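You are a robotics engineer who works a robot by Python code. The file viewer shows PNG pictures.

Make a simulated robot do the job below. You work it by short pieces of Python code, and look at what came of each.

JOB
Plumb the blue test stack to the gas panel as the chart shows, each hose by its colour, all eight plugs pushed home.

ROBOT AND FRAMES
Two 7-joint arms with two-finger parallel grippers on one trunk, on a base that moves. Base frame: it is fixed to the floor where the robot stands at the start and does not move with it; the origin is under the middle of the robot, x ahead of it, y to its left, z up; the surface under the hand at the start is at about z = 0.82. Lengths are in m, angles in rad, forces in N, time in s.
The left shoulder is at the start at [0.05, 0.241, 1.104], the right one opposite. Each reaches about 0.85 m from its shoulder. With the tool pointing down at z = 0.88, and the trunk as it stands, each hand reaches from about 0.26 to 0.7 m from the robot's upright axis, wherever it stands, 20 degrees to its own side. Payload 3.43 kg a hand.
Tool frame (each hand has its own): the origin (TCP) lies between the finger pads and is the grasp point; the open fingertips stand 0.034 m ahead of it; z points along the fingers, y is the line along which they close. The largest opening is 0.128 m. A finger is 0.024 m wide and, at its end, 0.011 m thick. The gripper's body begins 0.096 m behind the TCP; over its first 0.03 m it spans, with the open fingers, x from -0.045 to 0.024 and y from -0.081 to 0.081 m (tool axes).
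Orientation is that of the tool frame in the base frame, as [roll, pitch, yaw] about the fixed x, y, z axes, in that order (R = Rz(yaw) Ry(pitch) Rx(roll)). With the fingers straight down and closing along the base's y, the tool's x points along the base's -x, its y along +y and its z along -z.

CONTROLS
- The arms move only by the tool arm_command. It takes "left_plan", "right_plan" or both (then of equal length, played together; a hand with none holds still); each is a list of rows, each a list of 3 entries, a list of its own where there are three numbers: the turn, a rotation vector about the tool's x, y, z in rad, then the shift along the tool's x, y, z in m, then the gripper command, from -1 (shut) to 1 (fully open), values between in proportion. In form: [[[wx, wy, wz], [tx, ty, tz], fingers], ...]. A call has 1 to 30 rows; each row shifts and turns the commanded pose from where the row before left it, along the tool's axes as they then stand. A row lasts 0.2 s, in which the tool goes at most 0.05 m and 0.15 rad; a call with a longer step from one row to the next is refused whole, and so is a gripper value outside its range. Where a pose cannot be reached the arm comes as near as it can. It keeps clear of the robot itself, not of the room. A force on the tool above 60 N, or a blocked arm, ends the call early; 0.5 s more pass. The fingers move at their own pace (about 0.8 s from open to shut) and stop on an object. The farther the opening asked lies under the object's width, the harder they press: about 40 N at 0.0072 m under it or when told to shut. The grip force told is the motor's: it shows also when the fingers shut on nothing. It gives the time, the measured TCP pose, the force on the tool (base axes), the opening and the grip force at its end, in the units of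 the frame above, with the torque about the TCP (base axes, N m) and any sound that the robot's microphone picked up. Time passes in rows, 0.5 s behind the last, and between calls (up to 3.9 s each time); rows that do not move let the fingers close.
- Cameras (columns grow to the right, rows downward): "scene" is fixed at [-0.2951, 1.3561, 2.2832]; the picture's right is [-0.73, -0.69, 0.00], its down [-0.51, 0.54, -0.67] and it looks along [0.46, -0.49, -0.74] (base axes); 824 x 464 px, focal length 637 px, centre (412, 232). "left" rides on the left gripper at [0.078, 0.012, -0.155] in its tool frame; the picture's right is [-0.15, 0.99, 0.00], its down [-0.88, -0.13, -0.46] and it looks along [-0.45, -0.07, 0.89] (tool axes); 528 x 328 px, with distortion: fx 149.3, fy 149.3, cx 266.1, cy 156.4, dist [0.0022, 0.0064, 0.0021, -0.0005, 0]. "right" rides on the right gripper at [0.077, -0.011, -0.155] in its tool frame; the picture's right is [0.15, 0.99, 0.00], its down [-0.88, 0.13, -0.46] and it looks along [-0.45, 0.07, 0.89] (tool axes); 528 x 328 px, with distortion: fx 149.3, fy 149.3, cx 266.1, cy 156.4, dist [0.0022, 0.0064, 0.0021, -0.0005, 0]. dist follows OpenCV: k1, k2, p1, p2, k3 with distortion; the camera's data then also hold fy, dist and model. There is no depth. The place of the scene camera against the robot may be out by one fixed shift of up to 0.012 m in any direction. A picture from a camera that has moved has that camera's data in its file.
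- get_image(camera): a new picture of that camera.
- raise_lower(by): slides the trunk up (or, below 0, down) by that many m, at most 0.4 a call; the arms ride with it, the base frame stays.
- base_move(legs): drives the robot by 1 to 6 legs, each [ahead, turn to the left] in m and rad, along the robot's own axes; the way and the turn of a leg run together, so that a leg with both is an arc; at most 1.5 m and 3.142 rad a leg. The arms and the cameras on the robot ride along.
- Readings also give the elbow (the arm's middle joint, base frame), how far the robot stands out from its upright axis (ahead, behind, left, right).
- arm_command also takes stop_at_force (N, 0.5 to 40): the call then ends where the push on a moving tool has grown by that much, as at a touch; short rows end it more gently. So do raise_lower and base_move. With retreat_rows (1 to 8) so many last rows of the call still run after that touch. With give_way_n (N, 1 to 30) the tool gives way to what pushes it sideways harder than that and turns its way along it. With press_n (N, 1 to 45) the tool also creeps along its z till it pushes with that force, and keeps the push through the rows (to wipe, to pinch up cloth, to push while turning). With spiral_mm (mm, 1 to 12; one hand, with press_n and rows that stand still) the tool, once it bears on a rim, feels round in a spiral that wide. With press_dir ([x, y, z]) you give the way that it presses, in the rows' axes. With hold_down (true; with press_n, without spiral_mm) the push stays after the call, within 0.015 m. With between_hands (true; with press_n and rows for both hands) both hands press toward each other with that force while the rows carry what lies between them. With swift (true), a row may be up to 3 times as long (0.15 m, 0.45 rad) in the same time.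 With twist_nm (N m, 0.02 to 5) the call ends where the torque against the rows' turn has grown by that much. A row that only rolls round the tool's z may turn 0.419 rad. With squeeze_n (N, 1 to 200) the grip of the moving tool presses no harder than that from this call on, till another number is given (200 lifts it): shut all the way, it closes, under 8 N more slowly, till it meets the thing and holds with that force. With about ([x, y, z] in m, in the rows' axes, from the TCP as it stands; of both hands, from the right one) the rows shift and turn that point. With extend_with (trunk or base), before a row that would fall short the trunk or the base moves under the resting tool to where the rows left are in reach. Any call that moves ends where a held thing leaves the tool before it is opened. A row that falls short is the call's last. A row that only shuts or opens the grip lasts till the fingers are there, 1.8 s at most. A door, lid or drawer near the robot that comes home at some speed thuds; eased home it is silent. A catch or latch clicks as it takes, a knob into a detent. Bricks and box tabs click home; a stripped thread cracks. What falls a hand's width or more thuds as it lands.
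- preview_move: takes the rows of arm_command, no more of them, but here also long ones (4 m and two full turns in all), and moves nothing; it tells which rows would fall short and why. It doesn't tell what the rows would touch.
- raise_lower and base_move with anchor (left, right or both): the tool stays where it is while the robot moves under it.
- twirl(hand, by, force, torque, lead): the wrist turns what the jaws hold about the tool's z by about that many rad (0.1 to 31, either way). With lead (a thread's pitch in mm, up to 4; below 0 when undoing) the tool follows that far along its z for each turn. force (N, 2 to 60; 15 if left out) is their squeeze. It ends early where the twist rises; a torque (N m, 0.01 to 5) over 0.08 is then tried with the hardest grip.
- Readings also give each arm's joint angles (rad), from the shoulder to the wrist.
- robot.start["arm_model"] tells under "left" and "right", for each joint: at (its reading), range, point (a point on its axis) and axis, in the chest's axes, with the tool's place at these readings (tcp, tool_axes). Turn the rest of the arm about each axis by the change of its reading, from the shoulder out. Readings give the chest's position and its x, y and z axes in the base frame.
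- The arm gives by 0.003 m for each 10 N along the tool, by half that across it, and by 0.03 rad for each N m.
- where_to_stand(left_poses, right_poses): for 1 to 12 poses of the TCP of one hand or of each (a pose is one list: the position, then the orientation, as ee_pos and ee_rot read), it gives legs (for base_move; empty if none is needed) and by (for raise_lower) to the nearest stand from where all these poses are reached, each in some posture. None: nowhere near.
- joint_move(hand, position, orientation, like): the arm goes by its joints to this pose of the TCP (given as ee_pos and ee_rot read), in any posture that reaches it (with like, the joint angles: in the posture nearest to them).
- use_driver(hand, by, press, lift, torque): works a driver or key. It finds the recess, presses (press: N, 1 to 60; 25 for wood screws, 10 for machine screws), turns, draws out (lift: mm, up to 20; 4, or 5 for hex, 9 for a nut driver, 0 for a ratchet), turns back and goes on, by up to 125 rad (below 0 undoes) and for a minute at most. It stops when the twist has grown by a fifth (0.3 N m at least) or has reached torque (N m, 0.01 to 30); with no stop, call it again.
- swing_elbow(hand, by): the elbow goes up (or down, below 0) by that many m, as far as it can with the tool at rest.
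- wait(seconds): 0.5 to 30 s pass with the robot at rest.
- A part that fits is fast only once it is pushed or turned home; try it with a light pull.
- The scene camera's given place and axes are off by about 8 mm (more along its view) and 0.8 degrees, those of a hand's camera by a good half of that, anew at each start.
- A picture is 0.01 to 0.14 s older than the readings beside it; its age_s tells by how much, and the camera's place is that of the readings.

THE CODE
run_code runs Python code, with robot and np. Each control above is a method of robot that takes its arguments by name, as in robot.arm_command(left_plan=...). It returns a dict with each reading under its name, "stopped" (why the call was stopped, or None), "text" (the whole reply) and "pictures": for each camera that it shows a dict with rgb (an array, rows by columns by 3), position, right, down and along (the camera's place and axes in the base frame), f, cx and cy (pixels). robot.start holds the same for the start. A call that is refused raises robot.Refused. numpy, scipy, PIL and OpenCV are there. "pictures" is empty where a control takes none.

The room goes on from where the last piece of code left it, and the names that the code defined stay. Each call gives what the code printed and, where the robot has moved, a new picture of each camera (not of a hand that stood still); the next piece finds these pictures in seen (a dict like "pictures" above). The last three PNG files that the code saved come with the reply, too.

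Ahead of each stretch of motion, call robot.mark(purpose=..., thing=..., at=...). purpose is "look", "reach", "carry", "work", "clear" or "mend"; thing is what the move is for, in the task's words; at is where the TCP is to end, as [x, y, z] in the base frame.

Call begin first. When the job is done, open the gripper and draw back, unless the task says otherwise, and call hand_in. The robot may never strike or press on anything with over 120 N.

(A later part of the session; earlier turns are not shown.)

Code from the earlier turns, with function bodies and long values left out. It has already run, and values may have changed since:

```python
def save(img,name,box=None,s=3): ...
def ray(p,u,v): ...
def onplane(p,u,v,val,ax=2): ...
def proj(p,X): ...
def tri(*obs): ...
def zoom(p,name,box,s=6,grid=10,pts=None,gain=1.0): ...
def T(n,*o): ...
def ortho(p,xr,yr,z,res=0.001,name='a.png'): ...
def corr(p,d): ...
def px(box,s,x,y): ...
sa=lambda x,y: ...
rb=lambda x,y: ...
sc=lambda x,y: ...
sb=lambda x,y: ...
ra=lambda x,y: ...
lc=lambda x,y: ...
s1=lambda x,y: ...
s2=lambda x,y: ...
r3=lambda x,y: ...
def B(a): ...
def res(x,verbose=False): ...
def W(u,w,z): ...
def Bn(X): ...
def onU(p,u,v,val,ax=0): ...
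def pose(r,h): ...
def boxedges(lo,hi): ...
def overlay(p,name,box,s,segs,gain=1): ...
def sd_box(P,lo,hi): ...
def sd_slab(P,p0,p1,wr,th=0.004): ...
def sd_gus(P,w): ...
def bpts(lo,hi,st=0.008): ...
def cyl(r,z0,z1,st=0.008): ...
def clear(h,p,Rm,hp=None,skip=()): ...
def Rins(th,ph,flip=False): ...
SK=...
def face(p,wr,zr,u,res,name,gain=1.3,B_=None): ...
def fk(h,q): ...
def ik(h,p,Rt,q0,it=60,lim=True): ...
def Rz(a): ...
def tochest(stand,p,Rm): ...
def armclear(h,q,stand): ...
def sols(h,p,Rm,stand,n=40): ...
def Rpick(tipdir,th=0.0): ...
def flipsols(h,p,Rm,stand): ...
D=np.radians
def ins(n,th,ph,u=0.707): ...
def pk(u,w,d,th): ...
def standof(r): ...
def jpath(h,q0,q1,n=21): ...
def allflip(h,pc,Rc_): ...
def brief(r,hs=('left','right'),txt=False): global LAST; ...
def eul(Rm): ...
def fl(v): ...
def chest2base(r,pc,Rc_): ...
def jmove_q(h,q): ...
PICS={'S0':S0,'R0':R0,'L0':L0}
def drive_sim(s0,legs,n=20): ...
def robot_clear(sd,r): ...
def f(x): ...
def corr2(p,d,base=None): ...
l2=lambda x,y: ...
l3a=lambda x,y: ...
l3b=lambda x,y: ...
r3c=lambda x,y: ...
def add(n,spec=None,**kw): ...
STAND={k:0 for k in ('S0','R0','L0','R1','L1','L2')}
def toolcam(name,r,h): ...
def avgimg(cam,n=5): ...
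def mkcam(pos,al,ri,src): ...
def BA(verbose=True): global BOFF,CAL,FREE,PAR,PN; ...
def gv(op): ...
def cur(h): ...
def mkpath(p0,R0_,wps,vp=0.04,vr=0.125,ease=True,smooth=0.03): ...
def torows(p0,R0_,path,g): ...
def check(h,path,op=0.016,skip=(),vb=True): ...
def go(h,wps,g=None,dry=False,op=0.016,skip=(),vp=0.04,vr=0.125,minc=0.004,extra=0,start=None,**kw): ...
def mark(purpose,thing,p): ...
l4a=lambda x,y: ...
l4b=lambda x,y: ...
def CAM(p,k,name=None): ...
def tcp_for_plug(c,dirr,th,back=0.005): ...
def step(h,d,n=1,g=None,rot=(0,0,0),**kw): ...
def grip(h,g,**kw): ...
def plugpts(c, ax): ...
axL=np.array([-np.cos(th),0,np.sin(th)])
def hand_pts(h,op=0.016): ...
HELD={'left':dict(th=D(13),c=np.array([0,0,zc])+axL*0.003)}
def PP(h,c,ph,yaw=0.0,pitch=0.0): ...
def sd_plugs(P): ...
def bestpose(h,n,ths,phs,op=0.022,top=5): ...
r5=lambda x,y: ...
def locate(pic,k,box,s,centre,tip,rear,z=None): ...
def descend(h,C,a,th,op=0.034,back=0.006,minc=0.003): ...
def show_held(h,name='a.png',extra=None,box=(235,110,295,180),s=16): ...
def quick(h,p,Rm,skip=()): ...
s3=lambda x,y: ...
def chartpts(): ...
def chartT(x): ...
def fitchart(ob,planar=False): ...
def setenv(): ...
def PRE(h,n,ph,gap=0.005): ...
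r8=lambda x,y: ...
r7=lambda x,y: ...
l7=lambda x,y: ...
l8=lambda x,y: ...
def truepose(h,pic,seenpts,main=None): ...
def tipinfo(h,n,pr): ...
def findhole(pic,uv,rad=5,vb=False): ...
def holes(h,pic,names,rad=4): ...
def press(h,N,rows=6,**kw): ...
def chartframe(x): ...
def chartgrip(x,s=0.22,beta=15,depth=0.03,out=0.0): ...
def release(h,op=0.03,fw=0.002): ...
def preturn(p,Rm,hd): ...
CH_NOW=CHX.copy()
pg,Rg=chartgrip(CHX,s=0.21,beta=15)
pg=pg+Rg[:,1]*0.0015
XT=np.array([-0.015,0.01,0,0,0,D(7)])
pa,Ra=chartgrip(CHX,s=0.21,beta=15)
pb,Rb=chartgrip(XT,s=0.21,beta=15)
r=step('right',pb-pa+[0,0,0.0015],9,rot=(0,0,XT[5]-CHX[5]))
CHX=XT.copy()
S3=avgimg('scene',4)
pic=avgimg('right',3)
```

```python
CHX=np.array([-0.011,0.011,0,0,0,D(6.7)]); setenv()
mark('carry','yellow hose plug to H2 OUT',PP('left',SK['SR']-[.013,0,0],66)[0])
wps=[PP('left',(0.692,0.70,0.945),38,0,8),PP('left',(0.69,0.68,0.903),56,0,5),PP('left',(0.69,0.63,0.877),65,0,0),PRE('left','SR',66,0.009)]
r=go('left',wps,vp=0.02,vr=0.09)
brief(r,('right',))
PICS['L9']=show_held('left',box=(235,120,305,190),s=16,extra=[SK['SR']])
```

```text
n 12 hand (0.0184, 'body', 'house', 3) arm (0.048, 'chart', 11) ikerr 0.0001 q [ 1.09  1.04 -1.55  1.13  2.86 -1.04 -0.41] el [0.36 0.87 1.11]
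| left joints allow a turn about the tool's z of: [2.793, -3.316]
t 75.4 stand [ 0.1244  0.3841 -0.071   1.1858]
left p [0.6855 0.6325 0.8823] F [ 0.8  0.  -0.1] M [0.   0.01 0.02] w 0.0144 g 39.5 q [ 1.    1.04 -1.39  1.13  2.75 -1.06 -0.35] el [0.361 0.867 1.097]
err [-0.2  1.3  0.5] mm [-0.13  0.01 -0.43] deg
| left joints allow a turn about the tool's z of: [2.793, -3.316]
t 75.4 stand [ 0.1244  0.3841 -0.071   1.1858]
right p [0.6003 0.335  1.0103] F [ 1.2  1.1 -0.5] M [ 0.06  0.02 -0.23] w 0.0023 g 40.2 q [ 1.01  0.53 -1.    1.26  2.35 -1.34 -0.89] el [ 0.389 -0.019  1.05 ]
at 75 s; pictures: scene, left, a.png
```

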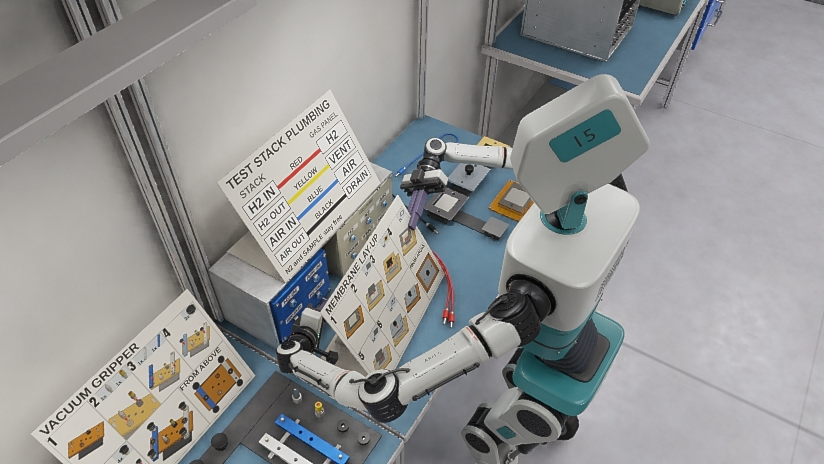

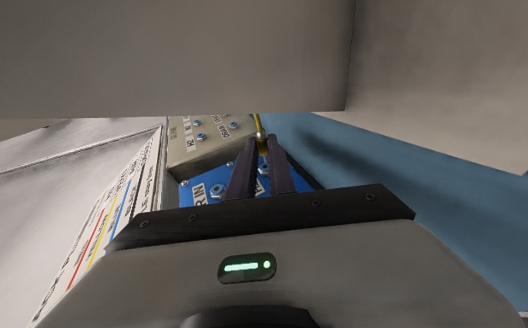

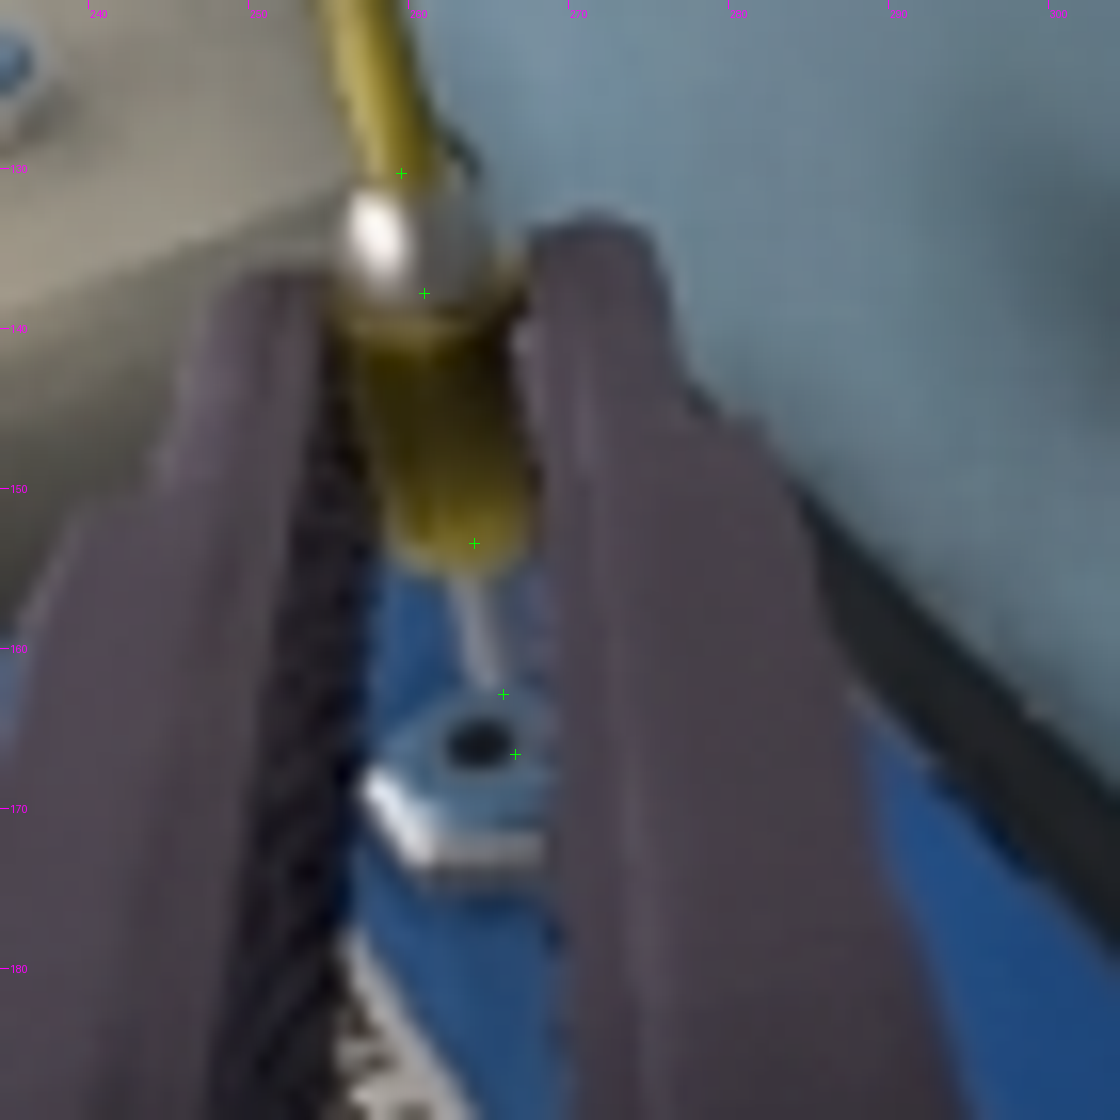

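```python
HELD['left']['c']=HELD['left']['c']-axL*0.003
pic=PICS['L9']; hs=holes('left',pic,['SR','AIRIN','H2','DRAIN'],3); print(hs)
zoom(pic,'b.png',(170,105,300,210),9,pts=list(hs.values()),gain=1.3)
pr=truepose('left',pic,hs,'SR'); d=tipinfo('left','SR',pr)
```

```text
{'SR': (np.float64(264.5886359860442), np.float64(166.0912111646453)), 'AIRIN': (np.float64(215.99513460914693), np.float64(188.2611093091145)), 'H2': (np.float64(204.39642481598318), np.float64(138.20294426919034)), 'DRAIN': (np.float64(236.58813838550248), np.float64(127.57166392092257))}
cam corr [ 4.7  2.3 -7.6 11.1 -7.2  3.9] res [ 1.2  3.   3.2 -1.  -4.3 -5.5 -4.4 -6.5]
socket-tip mm [16.9 -8.5  0.2] axis [ 1.    -0.019 -0.004]
at 75 s; pictures: b.png
```

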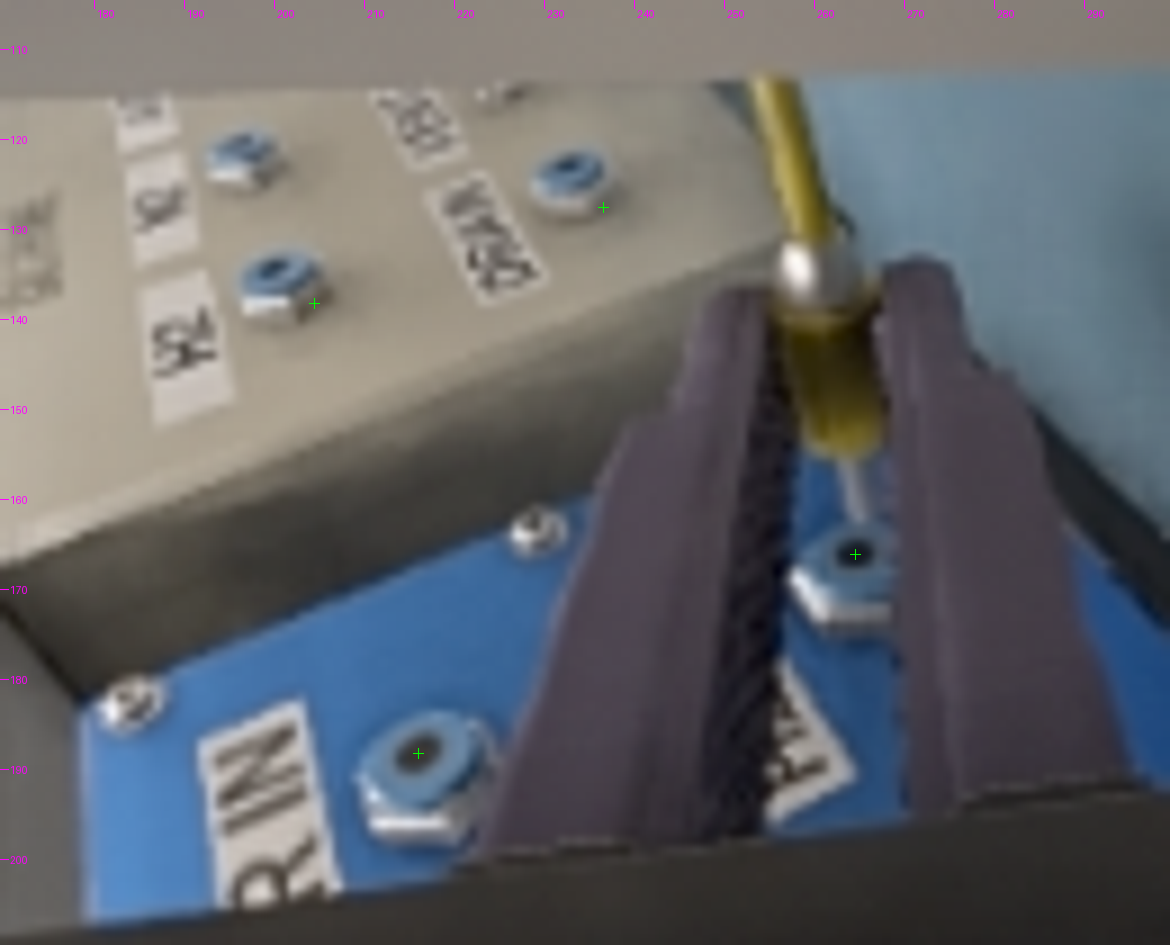

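```python
hs['H2']=px((170,105),9,274,270); hs['DRAIN']=px((170,105),9,568,166); hs['N2']=px((170,105),9,243,146)
pr=truepose('left',pic,hs,'SR'); d=tipinfo('left','SR',pr); tipinfo('left','SR',cur('left'))
STAND['L9']=1
for n,uv in hs.items(): add(n,L9=uv)
```

```text
cam corr [ 2.7  0.9 -0.9  1.   2.5  2.3] res [ 0.2  0.6 -0.1 -0.2  0.3 -1.3  1.  -0.8 -0.6  0. ]
socket-tip mm [12.  -4.2  1.7] axis [ 1.    -0.006 -0.006]
socket-tip mm [12.4 -1.  -0.5] axis [ 1.    -0.007 -0.   ]
at 75 s; pictures: none, as the robot has not moved
```

```python
r=step('left',d-[0.0035,0,0],2)
pic=show_held('left',box=(235,120,305,190),s=16)
```

```text
| left joints allow a turn about the tool's z of: [2.793, -3.316]
t 76.0 stand [ 0.1244  0.3852 -0.071   1.1896]
left p [0.6947 0.6271 0.8832] F [-1.6 -0.1  0.8] M [-0.01 -0.02 -0.05] w 0.0144 g 40.0 q [ 0.95  0.99 -1.27  1.08  2.66 -1.09 -0.3 ] el [0.363 0.858 1.086]
at 76 s; pictures: scene, left, a.png
```

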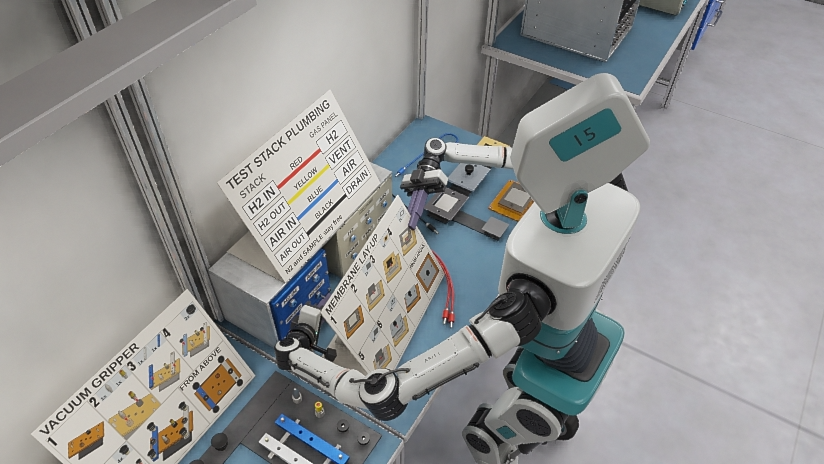

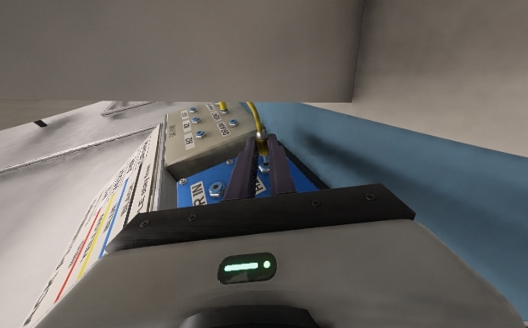

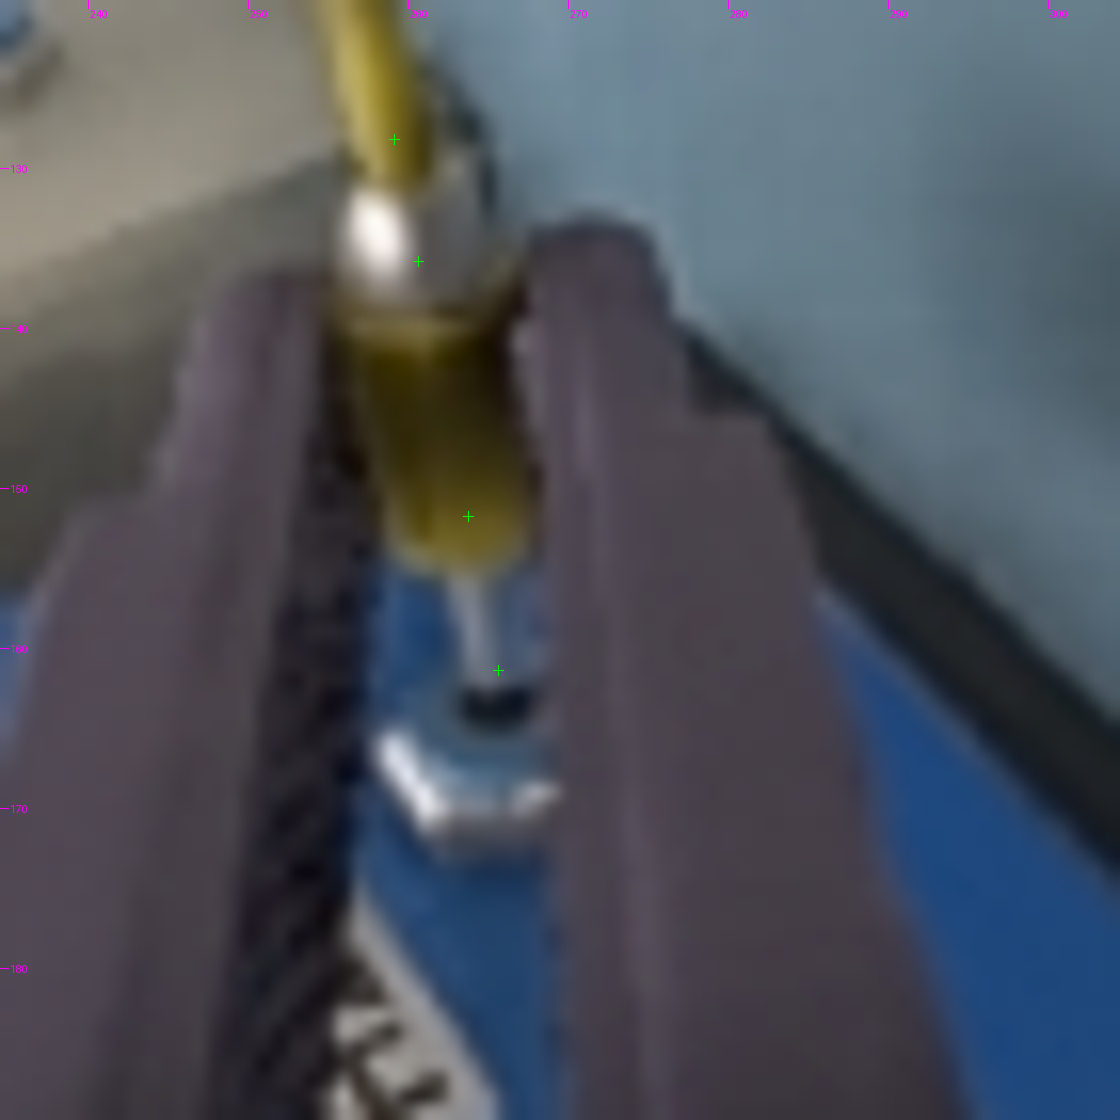

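```python
mark('work','yellow hose plug into H2 OUT',PP('left',SK['SR']-[.015,0,0],66)[0])
r=press('left',30,rows=8)
pic=show_held('left',box=(235,120,305,190),s=16)
```

```text
| left joints allow a turn about the tool's z of: [2.793, -3.316]
t 77.8 stand [ 0.1216  0.3859 -0.071   1.1876]
left p [0.6958 0.6291 0.8832] F [-29.9   4.1   5. ] M [-0.11  0.12 -0.67] w 0.0144 g 40.0 q [ 0.97  0.94 -1.27  0.99  2.65 -1.18 -0.31] el [0.374 0.849 1.08 ]
went [1.1 2.  0. ]
at 78 s; pictures: scene, a.png
```

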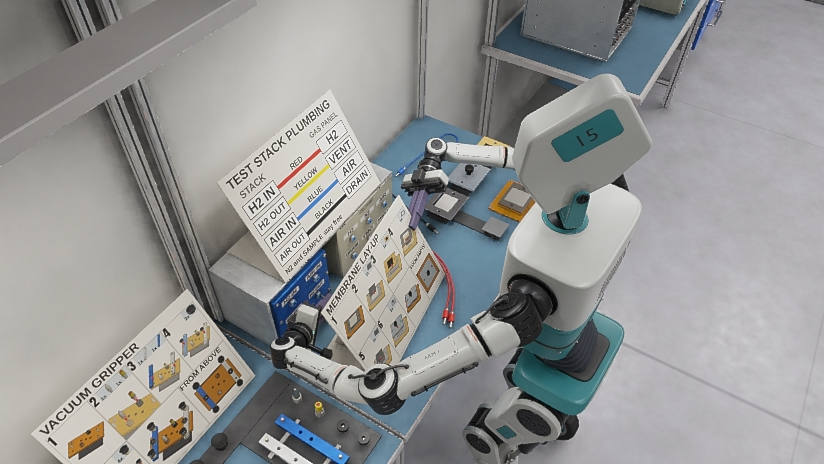

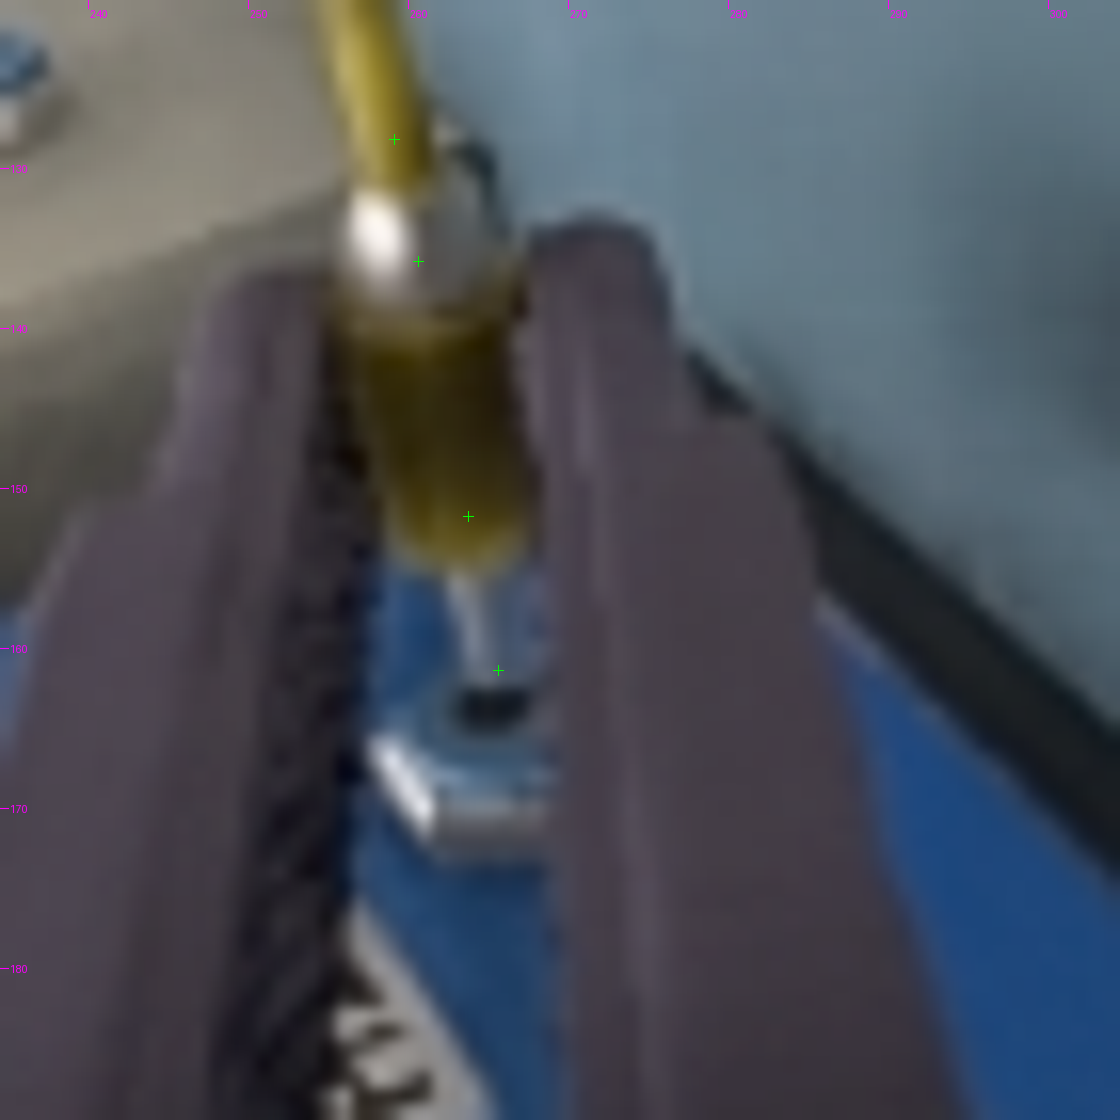

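```python
mark('mend','yellow hose plug at H2 OUT',PP('left',SK['SR']-[.033,0,0],66)[0])
p,Rm=cur('left'); lat=-Rm[:,2].copy(); lat[0]=0; lat/=np.linalg.norm(lat)
rows=[[[0,0,0],fl(Rm.T@np.array(v)),-1.0] for v in ([-0.006,0,0],[-0.007,0,0],np.array([-0.001,0,0])+lat*0.0033)]
r=robot.arm_command(left_plan=rows); brief(r,('left',))
pic=show_held('left',box=(235,120,305,190),s=16)
```

```text
| left joints allow a turn about the tool's z of: [2.967, -3.316]
t 78.8 stand [ 0.1245  0.3846 -0.071   1.1876]
left p [0.6948 0.6297 0.8844] F [-3.7 -1.1 -0.7] M [-0.02  0.08 -0.11] w 0.0144 g 40.1 q [ 0.9   0.98 -1.16  1.08  2.59 -1.12 -0.26] el [0.359 0.859 1.077]
at 79 s; pictures: scene, a.png
```

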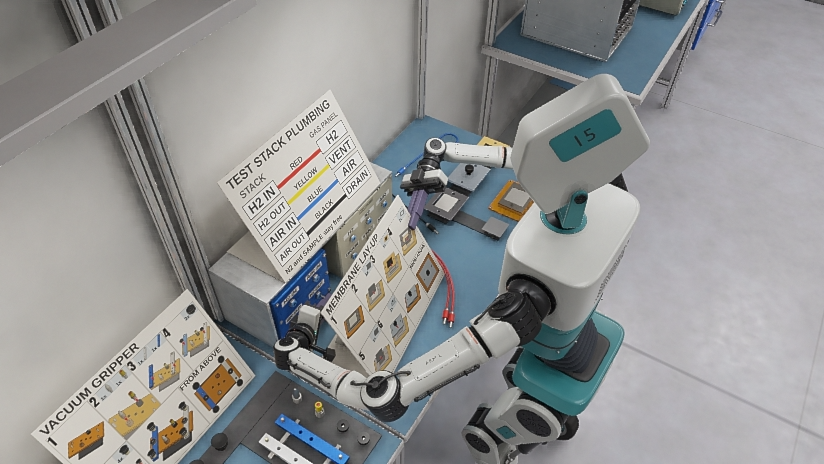

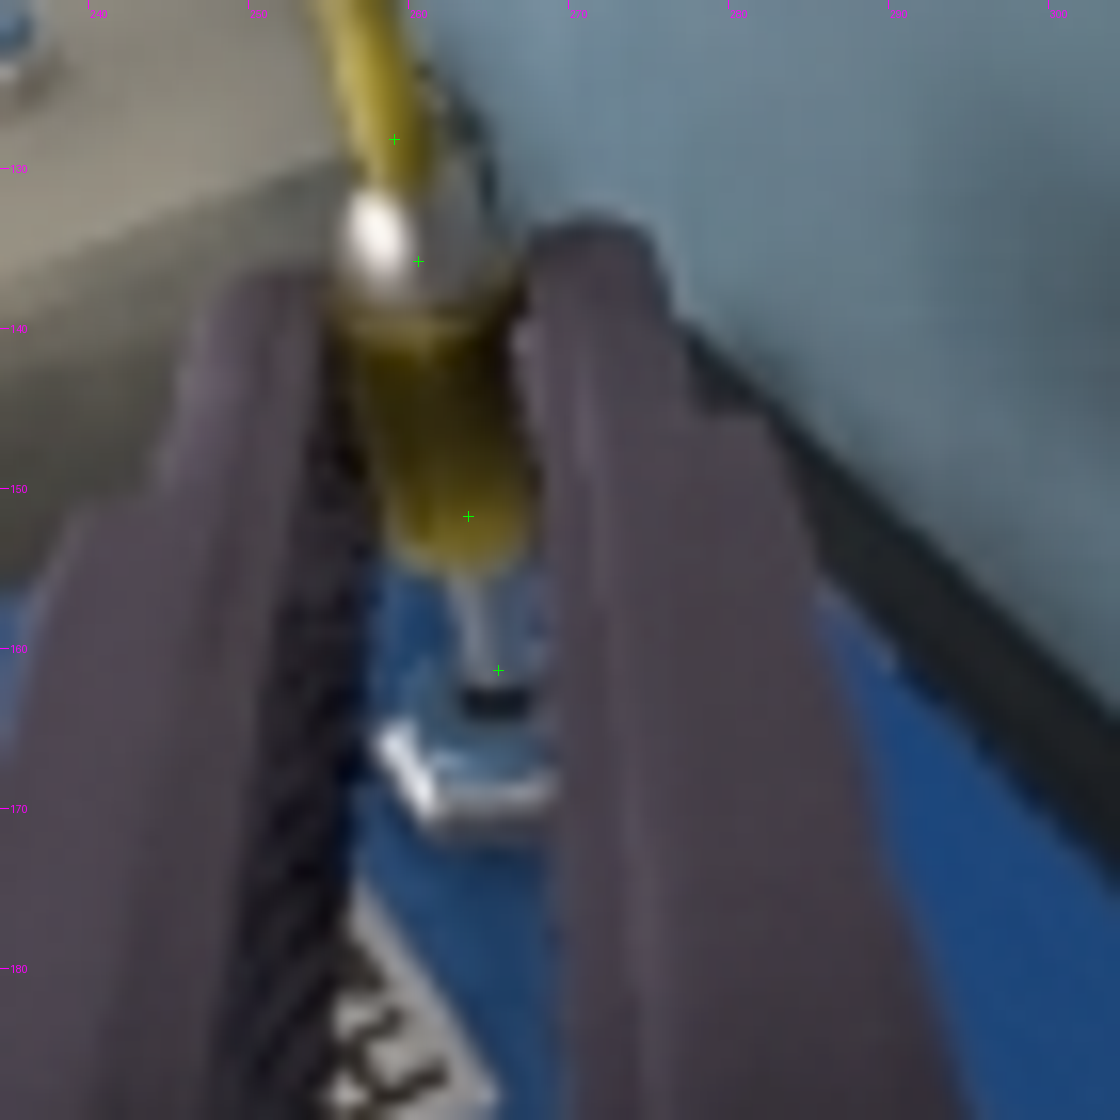

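```python
p,Rm=cur('left')
rows=[[[0,0,0],fl(Rm.T@np.array(v)),-1.0] for v in (np.array([-0.003,0,0])+lat*0.001,lat*0.0013)]+[[[0,0,0],fl(Rm.T@np.array([0.003,0,0])),-1.0]]*5
r=robot.arm_command(left_plan=rows,stop_at_force=10); brief(r,('left',)); print('went',np.round((cur('left')[0]-p)*1000,1))
pic=show_held('left',box=(235,120,305,190),s=16)
```

```text
| left joints allow a turn about the tool's z of: [2.967, -3.316]
t 80.6 stand [ 0.1241  0.3845 -0.071   1.1873]
left p [0.7069 0.6306 0.8853] F [-3.3 -1.   0.7] M [-0.02  0.   -0.12] w 0.0144 g 39.6 q [ 0.87  0.93 -1.06  1.    2.5  -1.18 -0.23] el [0.366 0.845 1.065]
went [12.1  0.9  0.9]
at 81 s; pictures: scene, left, a.png
```

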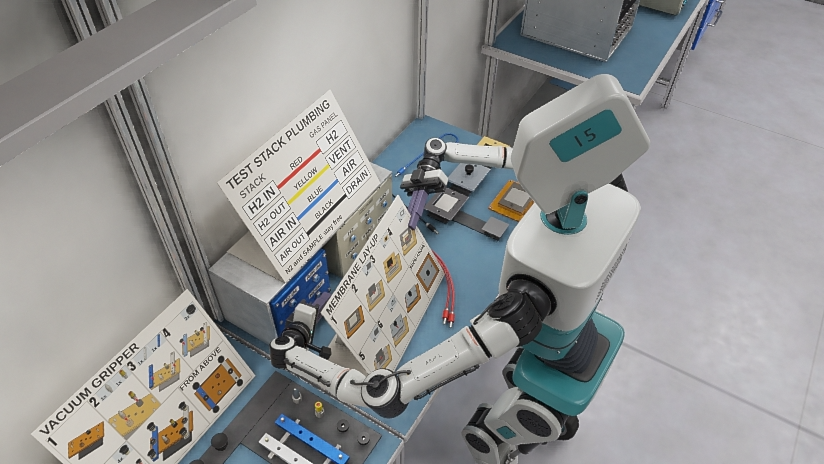

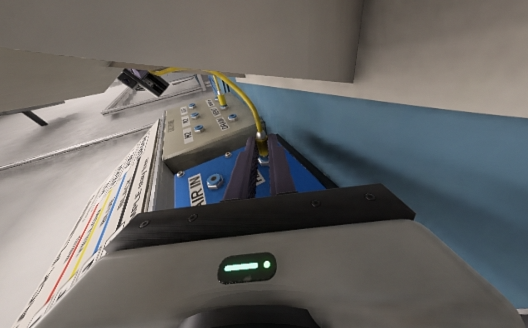

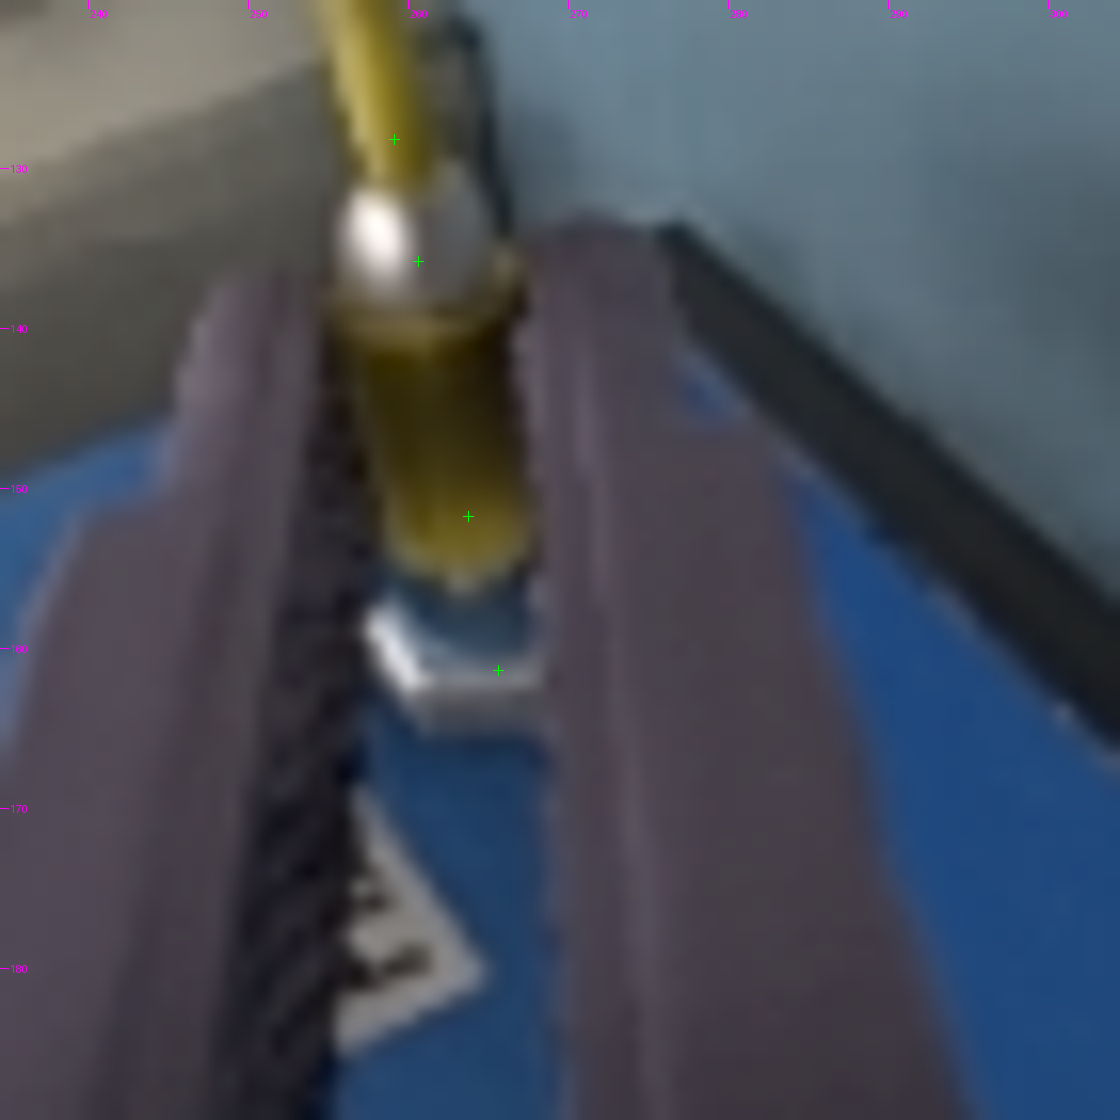

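```python
mark('work','yellow hose plug into H2 OUT',PP('left',SK['SR']-[.015,0,0],66)[0])
r=press('left',28,rows=6)
pic=show_held('left',box=(235,120,305,190),s=16)
```

```text
| left joints allow a turn about the tool's z of: [2.793, -3.316]
| heard: snap
t 82.2 stand [ 0.1218  0.3836 -0.071   1.1873]
left p [0.7138 0.6308 0.8866] F [-28.2   1.3   4.2] M [-0.1   0.08 -0.46] w 0.0144 g 39.8 q [ 0.91  0.87 -1.06  0.89  2.48 -1.25 -0.25] el [0.383 0.833 1.062]
went [6.9 0.2 1.3]
at 82 s; pictures: scene, left, a.png
```

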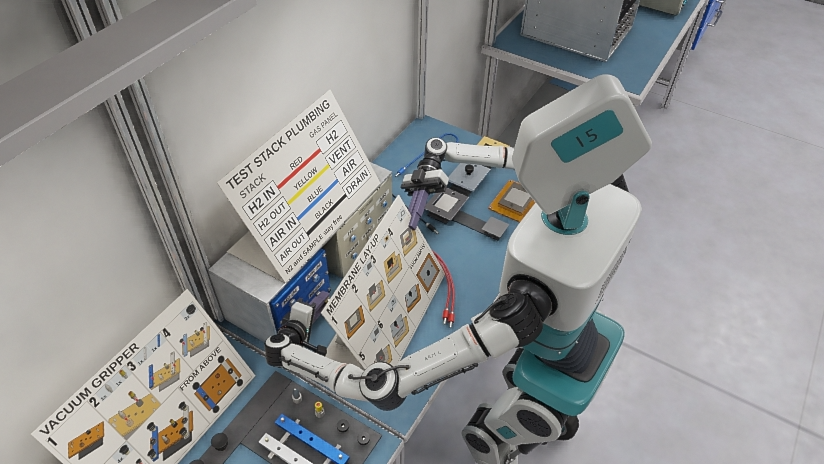

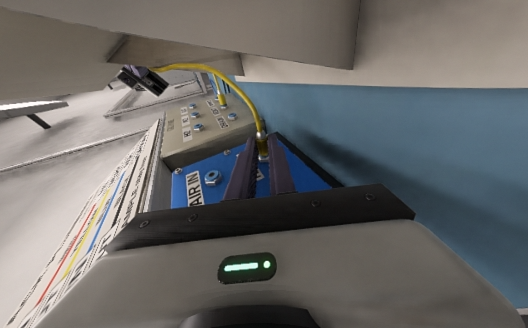

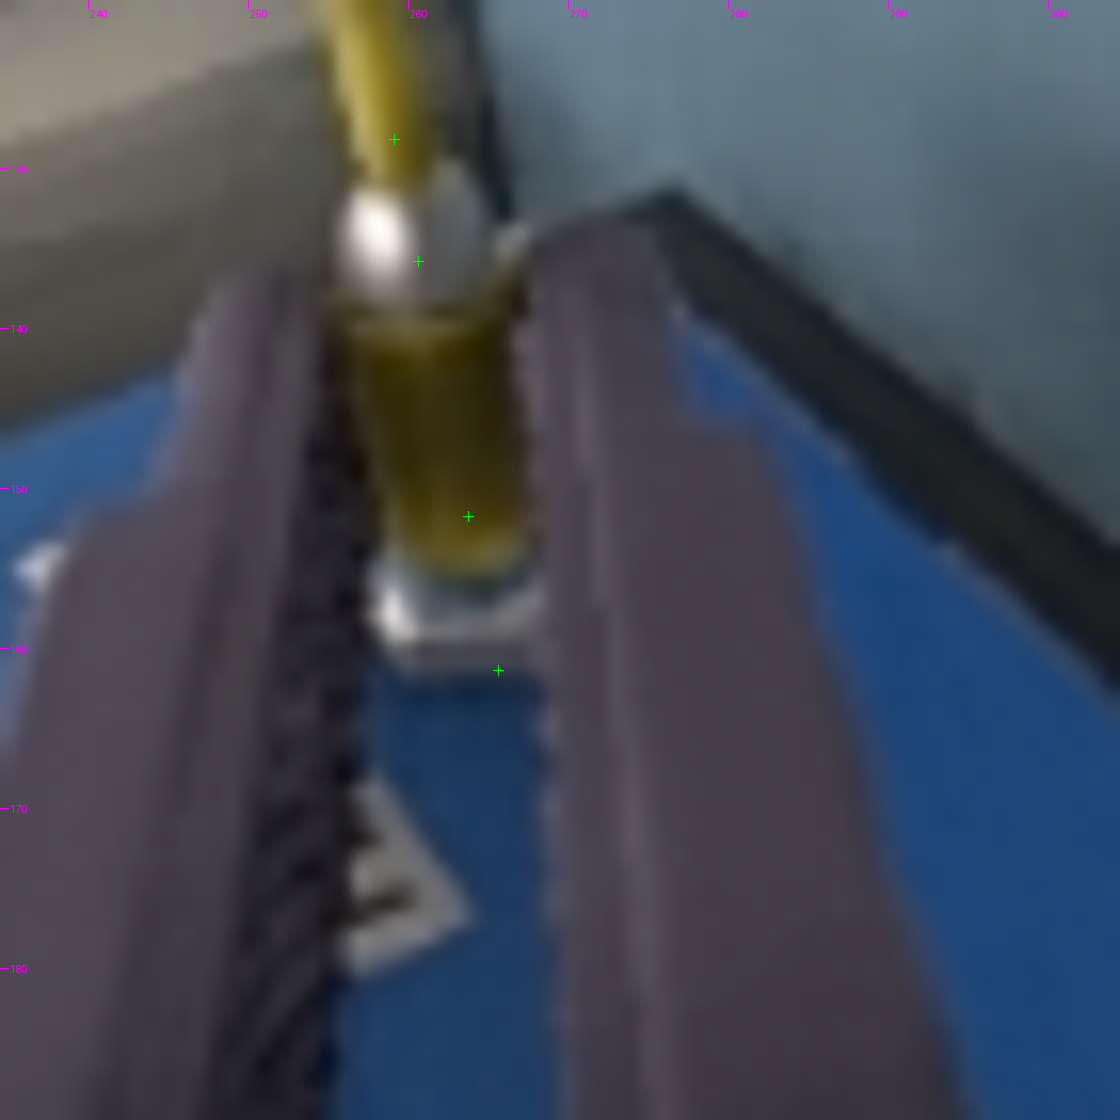

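```python
def pulltest(h,back=0.0165):
    p1=cur(h)[0]; r=step(h,(-back,0,0),4); print('went',np.round((cur(h)[0]-p1)*1000,1)); return r
r=pulltest('left'); brief(r,('right',))
S4=avgimg('scene',8); zoom(S4,'a.png',(415,240,485,340),12)
zoom(avgimg('right',3),'b.png',(100,0,370,200),5,gain=1.2)
```

```text
| left joints allow a turn about the tool's z of: [2.793, -3.316]
t 83.2 stand [ 0.1256  0.3846 -0.071   1.1866]
left p [0.7127 0.6303 0.8853] F [ 5.3 -1.9 -0.8] M [ 0.   -0.03  0.02] w 0.0144 g 39.6 q [ 0.87  0.92 -1.04  1.    2.49 -1.17 -0.23] el [0.37  0.845 1.064]
went [-1.  -0.5 -1.3]
| left joints allow a turn about the tool's z of: [2.793, -3.316]
t 83.2 stand [ 0.1256  0.3846 -0.071   1.1866]
right p [0.6021 0.3346 1.0101] F [-0.4  0.8 -0.1] M [-0.16 -0.01 -0.14] w 0.0023 g 40.4 q [ 1.01  0.52 -1.    1.26  2.35 -1.35 -0.89] el [ 0.389 -0.018  1.048]
at 83 s; pictures: scene, a.png, b.png
```

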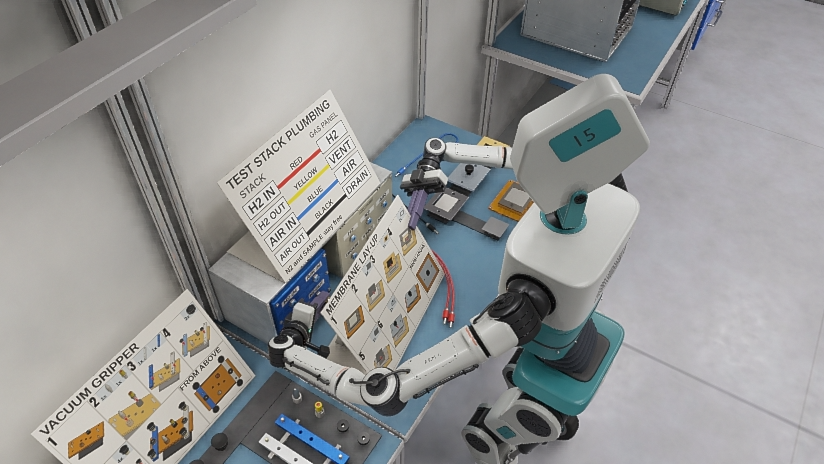

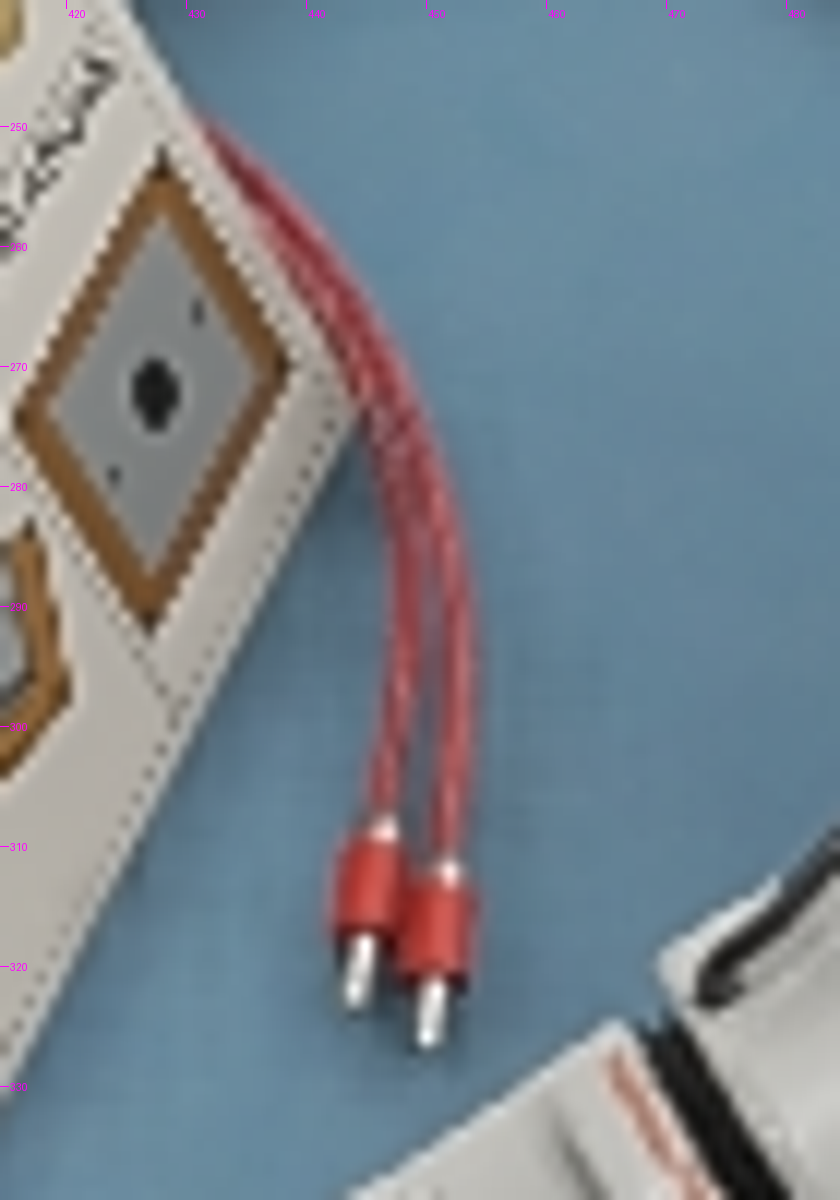

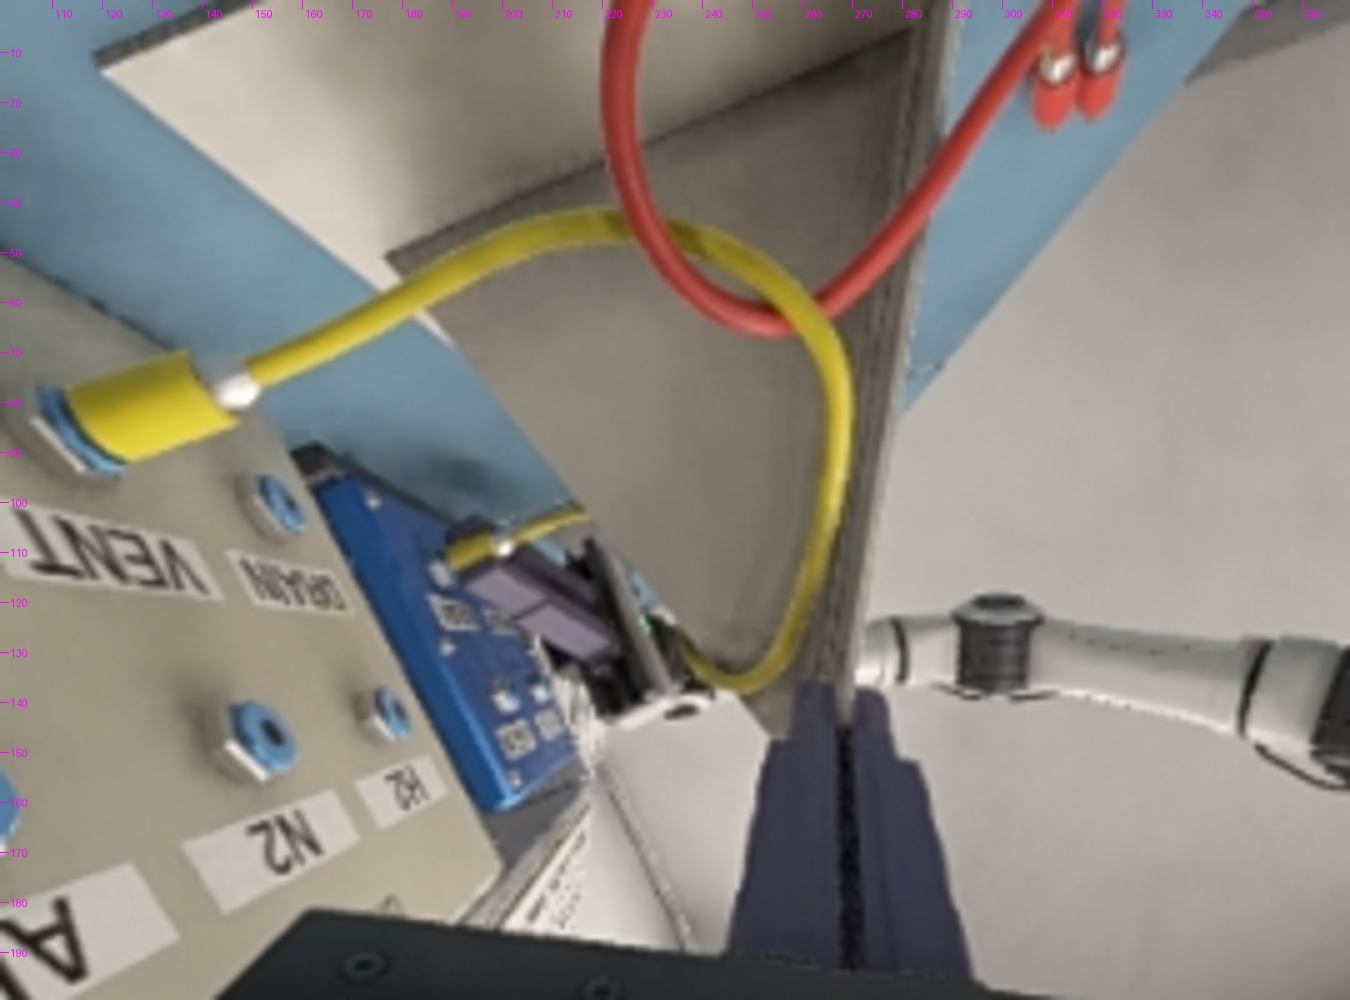

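```python
PLUGGED={'VENT','SR'}
pw=np.array([0.50,0.74,1.15]); Rw=Rpick(D(10),D(12))
mark('clear','yellow hose plug in H2 OUT',pw)
r=release('left',0.028)
p,Rm=cur('left')
wps=[(p-Rm[:,2]*0.035-[0.004,0,0],Rm),PP('left',(0.688,0.72,0.925),56,0,3),PP('left',(0.67,0.80,1.0),36,0,4),PP('left',(0.60,0.80,1.10),15,5,0),(pw,Rw)]
r=go('left',wps,op=0.028,skip=[('fing','plugs'),('fing','socks'),('fing','house')],vp=0.035)
```

```text
| left joints allow a turn about the tool's z of: [2.793, -3.316]
t 84.8 stand [ 0.1247  0.3839 -0.071   1.1854]
left p [0.7103 0.6333 0.8855] F [0.6 0.2 0.8] M [-0.02  0.04 -0.01] w 0.0282 g 0.1 q [ 0.87  0.92 -1.04  0.99  2.49 -1.18 -0.23] el [0.369 0.844 1.063]
n 15 hand (0.0123, 'fing', 'chart', 10) arm (0.058, 'chart', 0) ikerr 0.0002 q [ 1.93  1.39 -1.24  2.08  1.81 -2.01  0.97] el [0.28 0.92 1.22]
| left joints allow a turn about the tool's z of: [3.84, -1.92]
t 88.7 stand [ 0.1265  0.3854 -0.071   1.1902]
left p [0.5013 0.7392 1.1505] F [-0.3  0.9  0.5] M [-0.02 -0.02  0.  ] w 0.0282 g 0.1 q [ 1.85  1.38 -1.17  2.09  1.79 -2.01  0.99] el [0.283 0.915 1.22 ]
err [ 1.3 -0.8  0.5] mm [ 0.08  0.04 -0.03] deg
at 89 s; pictures: scene, left
```

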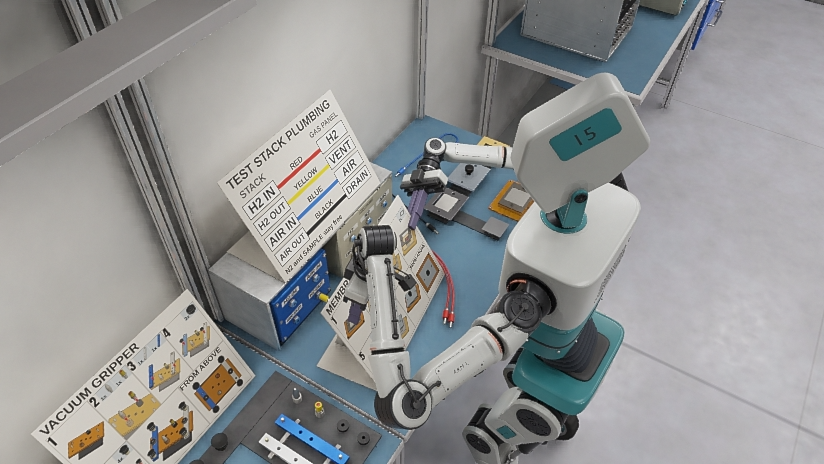

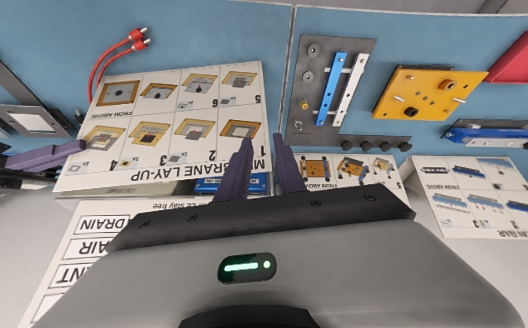

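```python
XT=np.array([-0.037,0.0,0,0,0,D(0.5)])
pa,Ra=chartgrip(CHX,s=0.21,beta=15); pb,Rb=chartgrip(XT,s=0.21,beta=15)
mark('mend','membrane chart',pb)
r=step('right',pb-pa,8,rot=(0,0,XT[5]-CHX[5]))
CHX=XT.copy(); setenv()
PICS['L10']=avgimg('left',5); c=CAM(PICS['L10'],'L')
zoom(PICS['L10'],'a.png',(40,0,290,210),6,gain=1.2,pts=proj(c,np.array([W(*chartT(CHX)(v)) for v in chartpts().values()])))
zoom(avgimg('right',3),'b.png',(100,0,370,200),5,gain=1.2)
```

```text
| right joints allow a turn about the tool's z of: [4.014, -2.443]
t 90.7 stand [ 0.1264  0.3853 -0.071   1.1902]
right p [0.5523 0.3223 1.0106] F [2.  1.8 2.6] M [-0.26 -0.06 -0.18] w 0.0023 g 39.8 q [ 0.85  0.74 -0.95  1.64  2.33 -1.12 -0.8 ] el [ 0.334 -0.072  1.038]
at 91 s; pictures: scene, right, a.png, b.png
```

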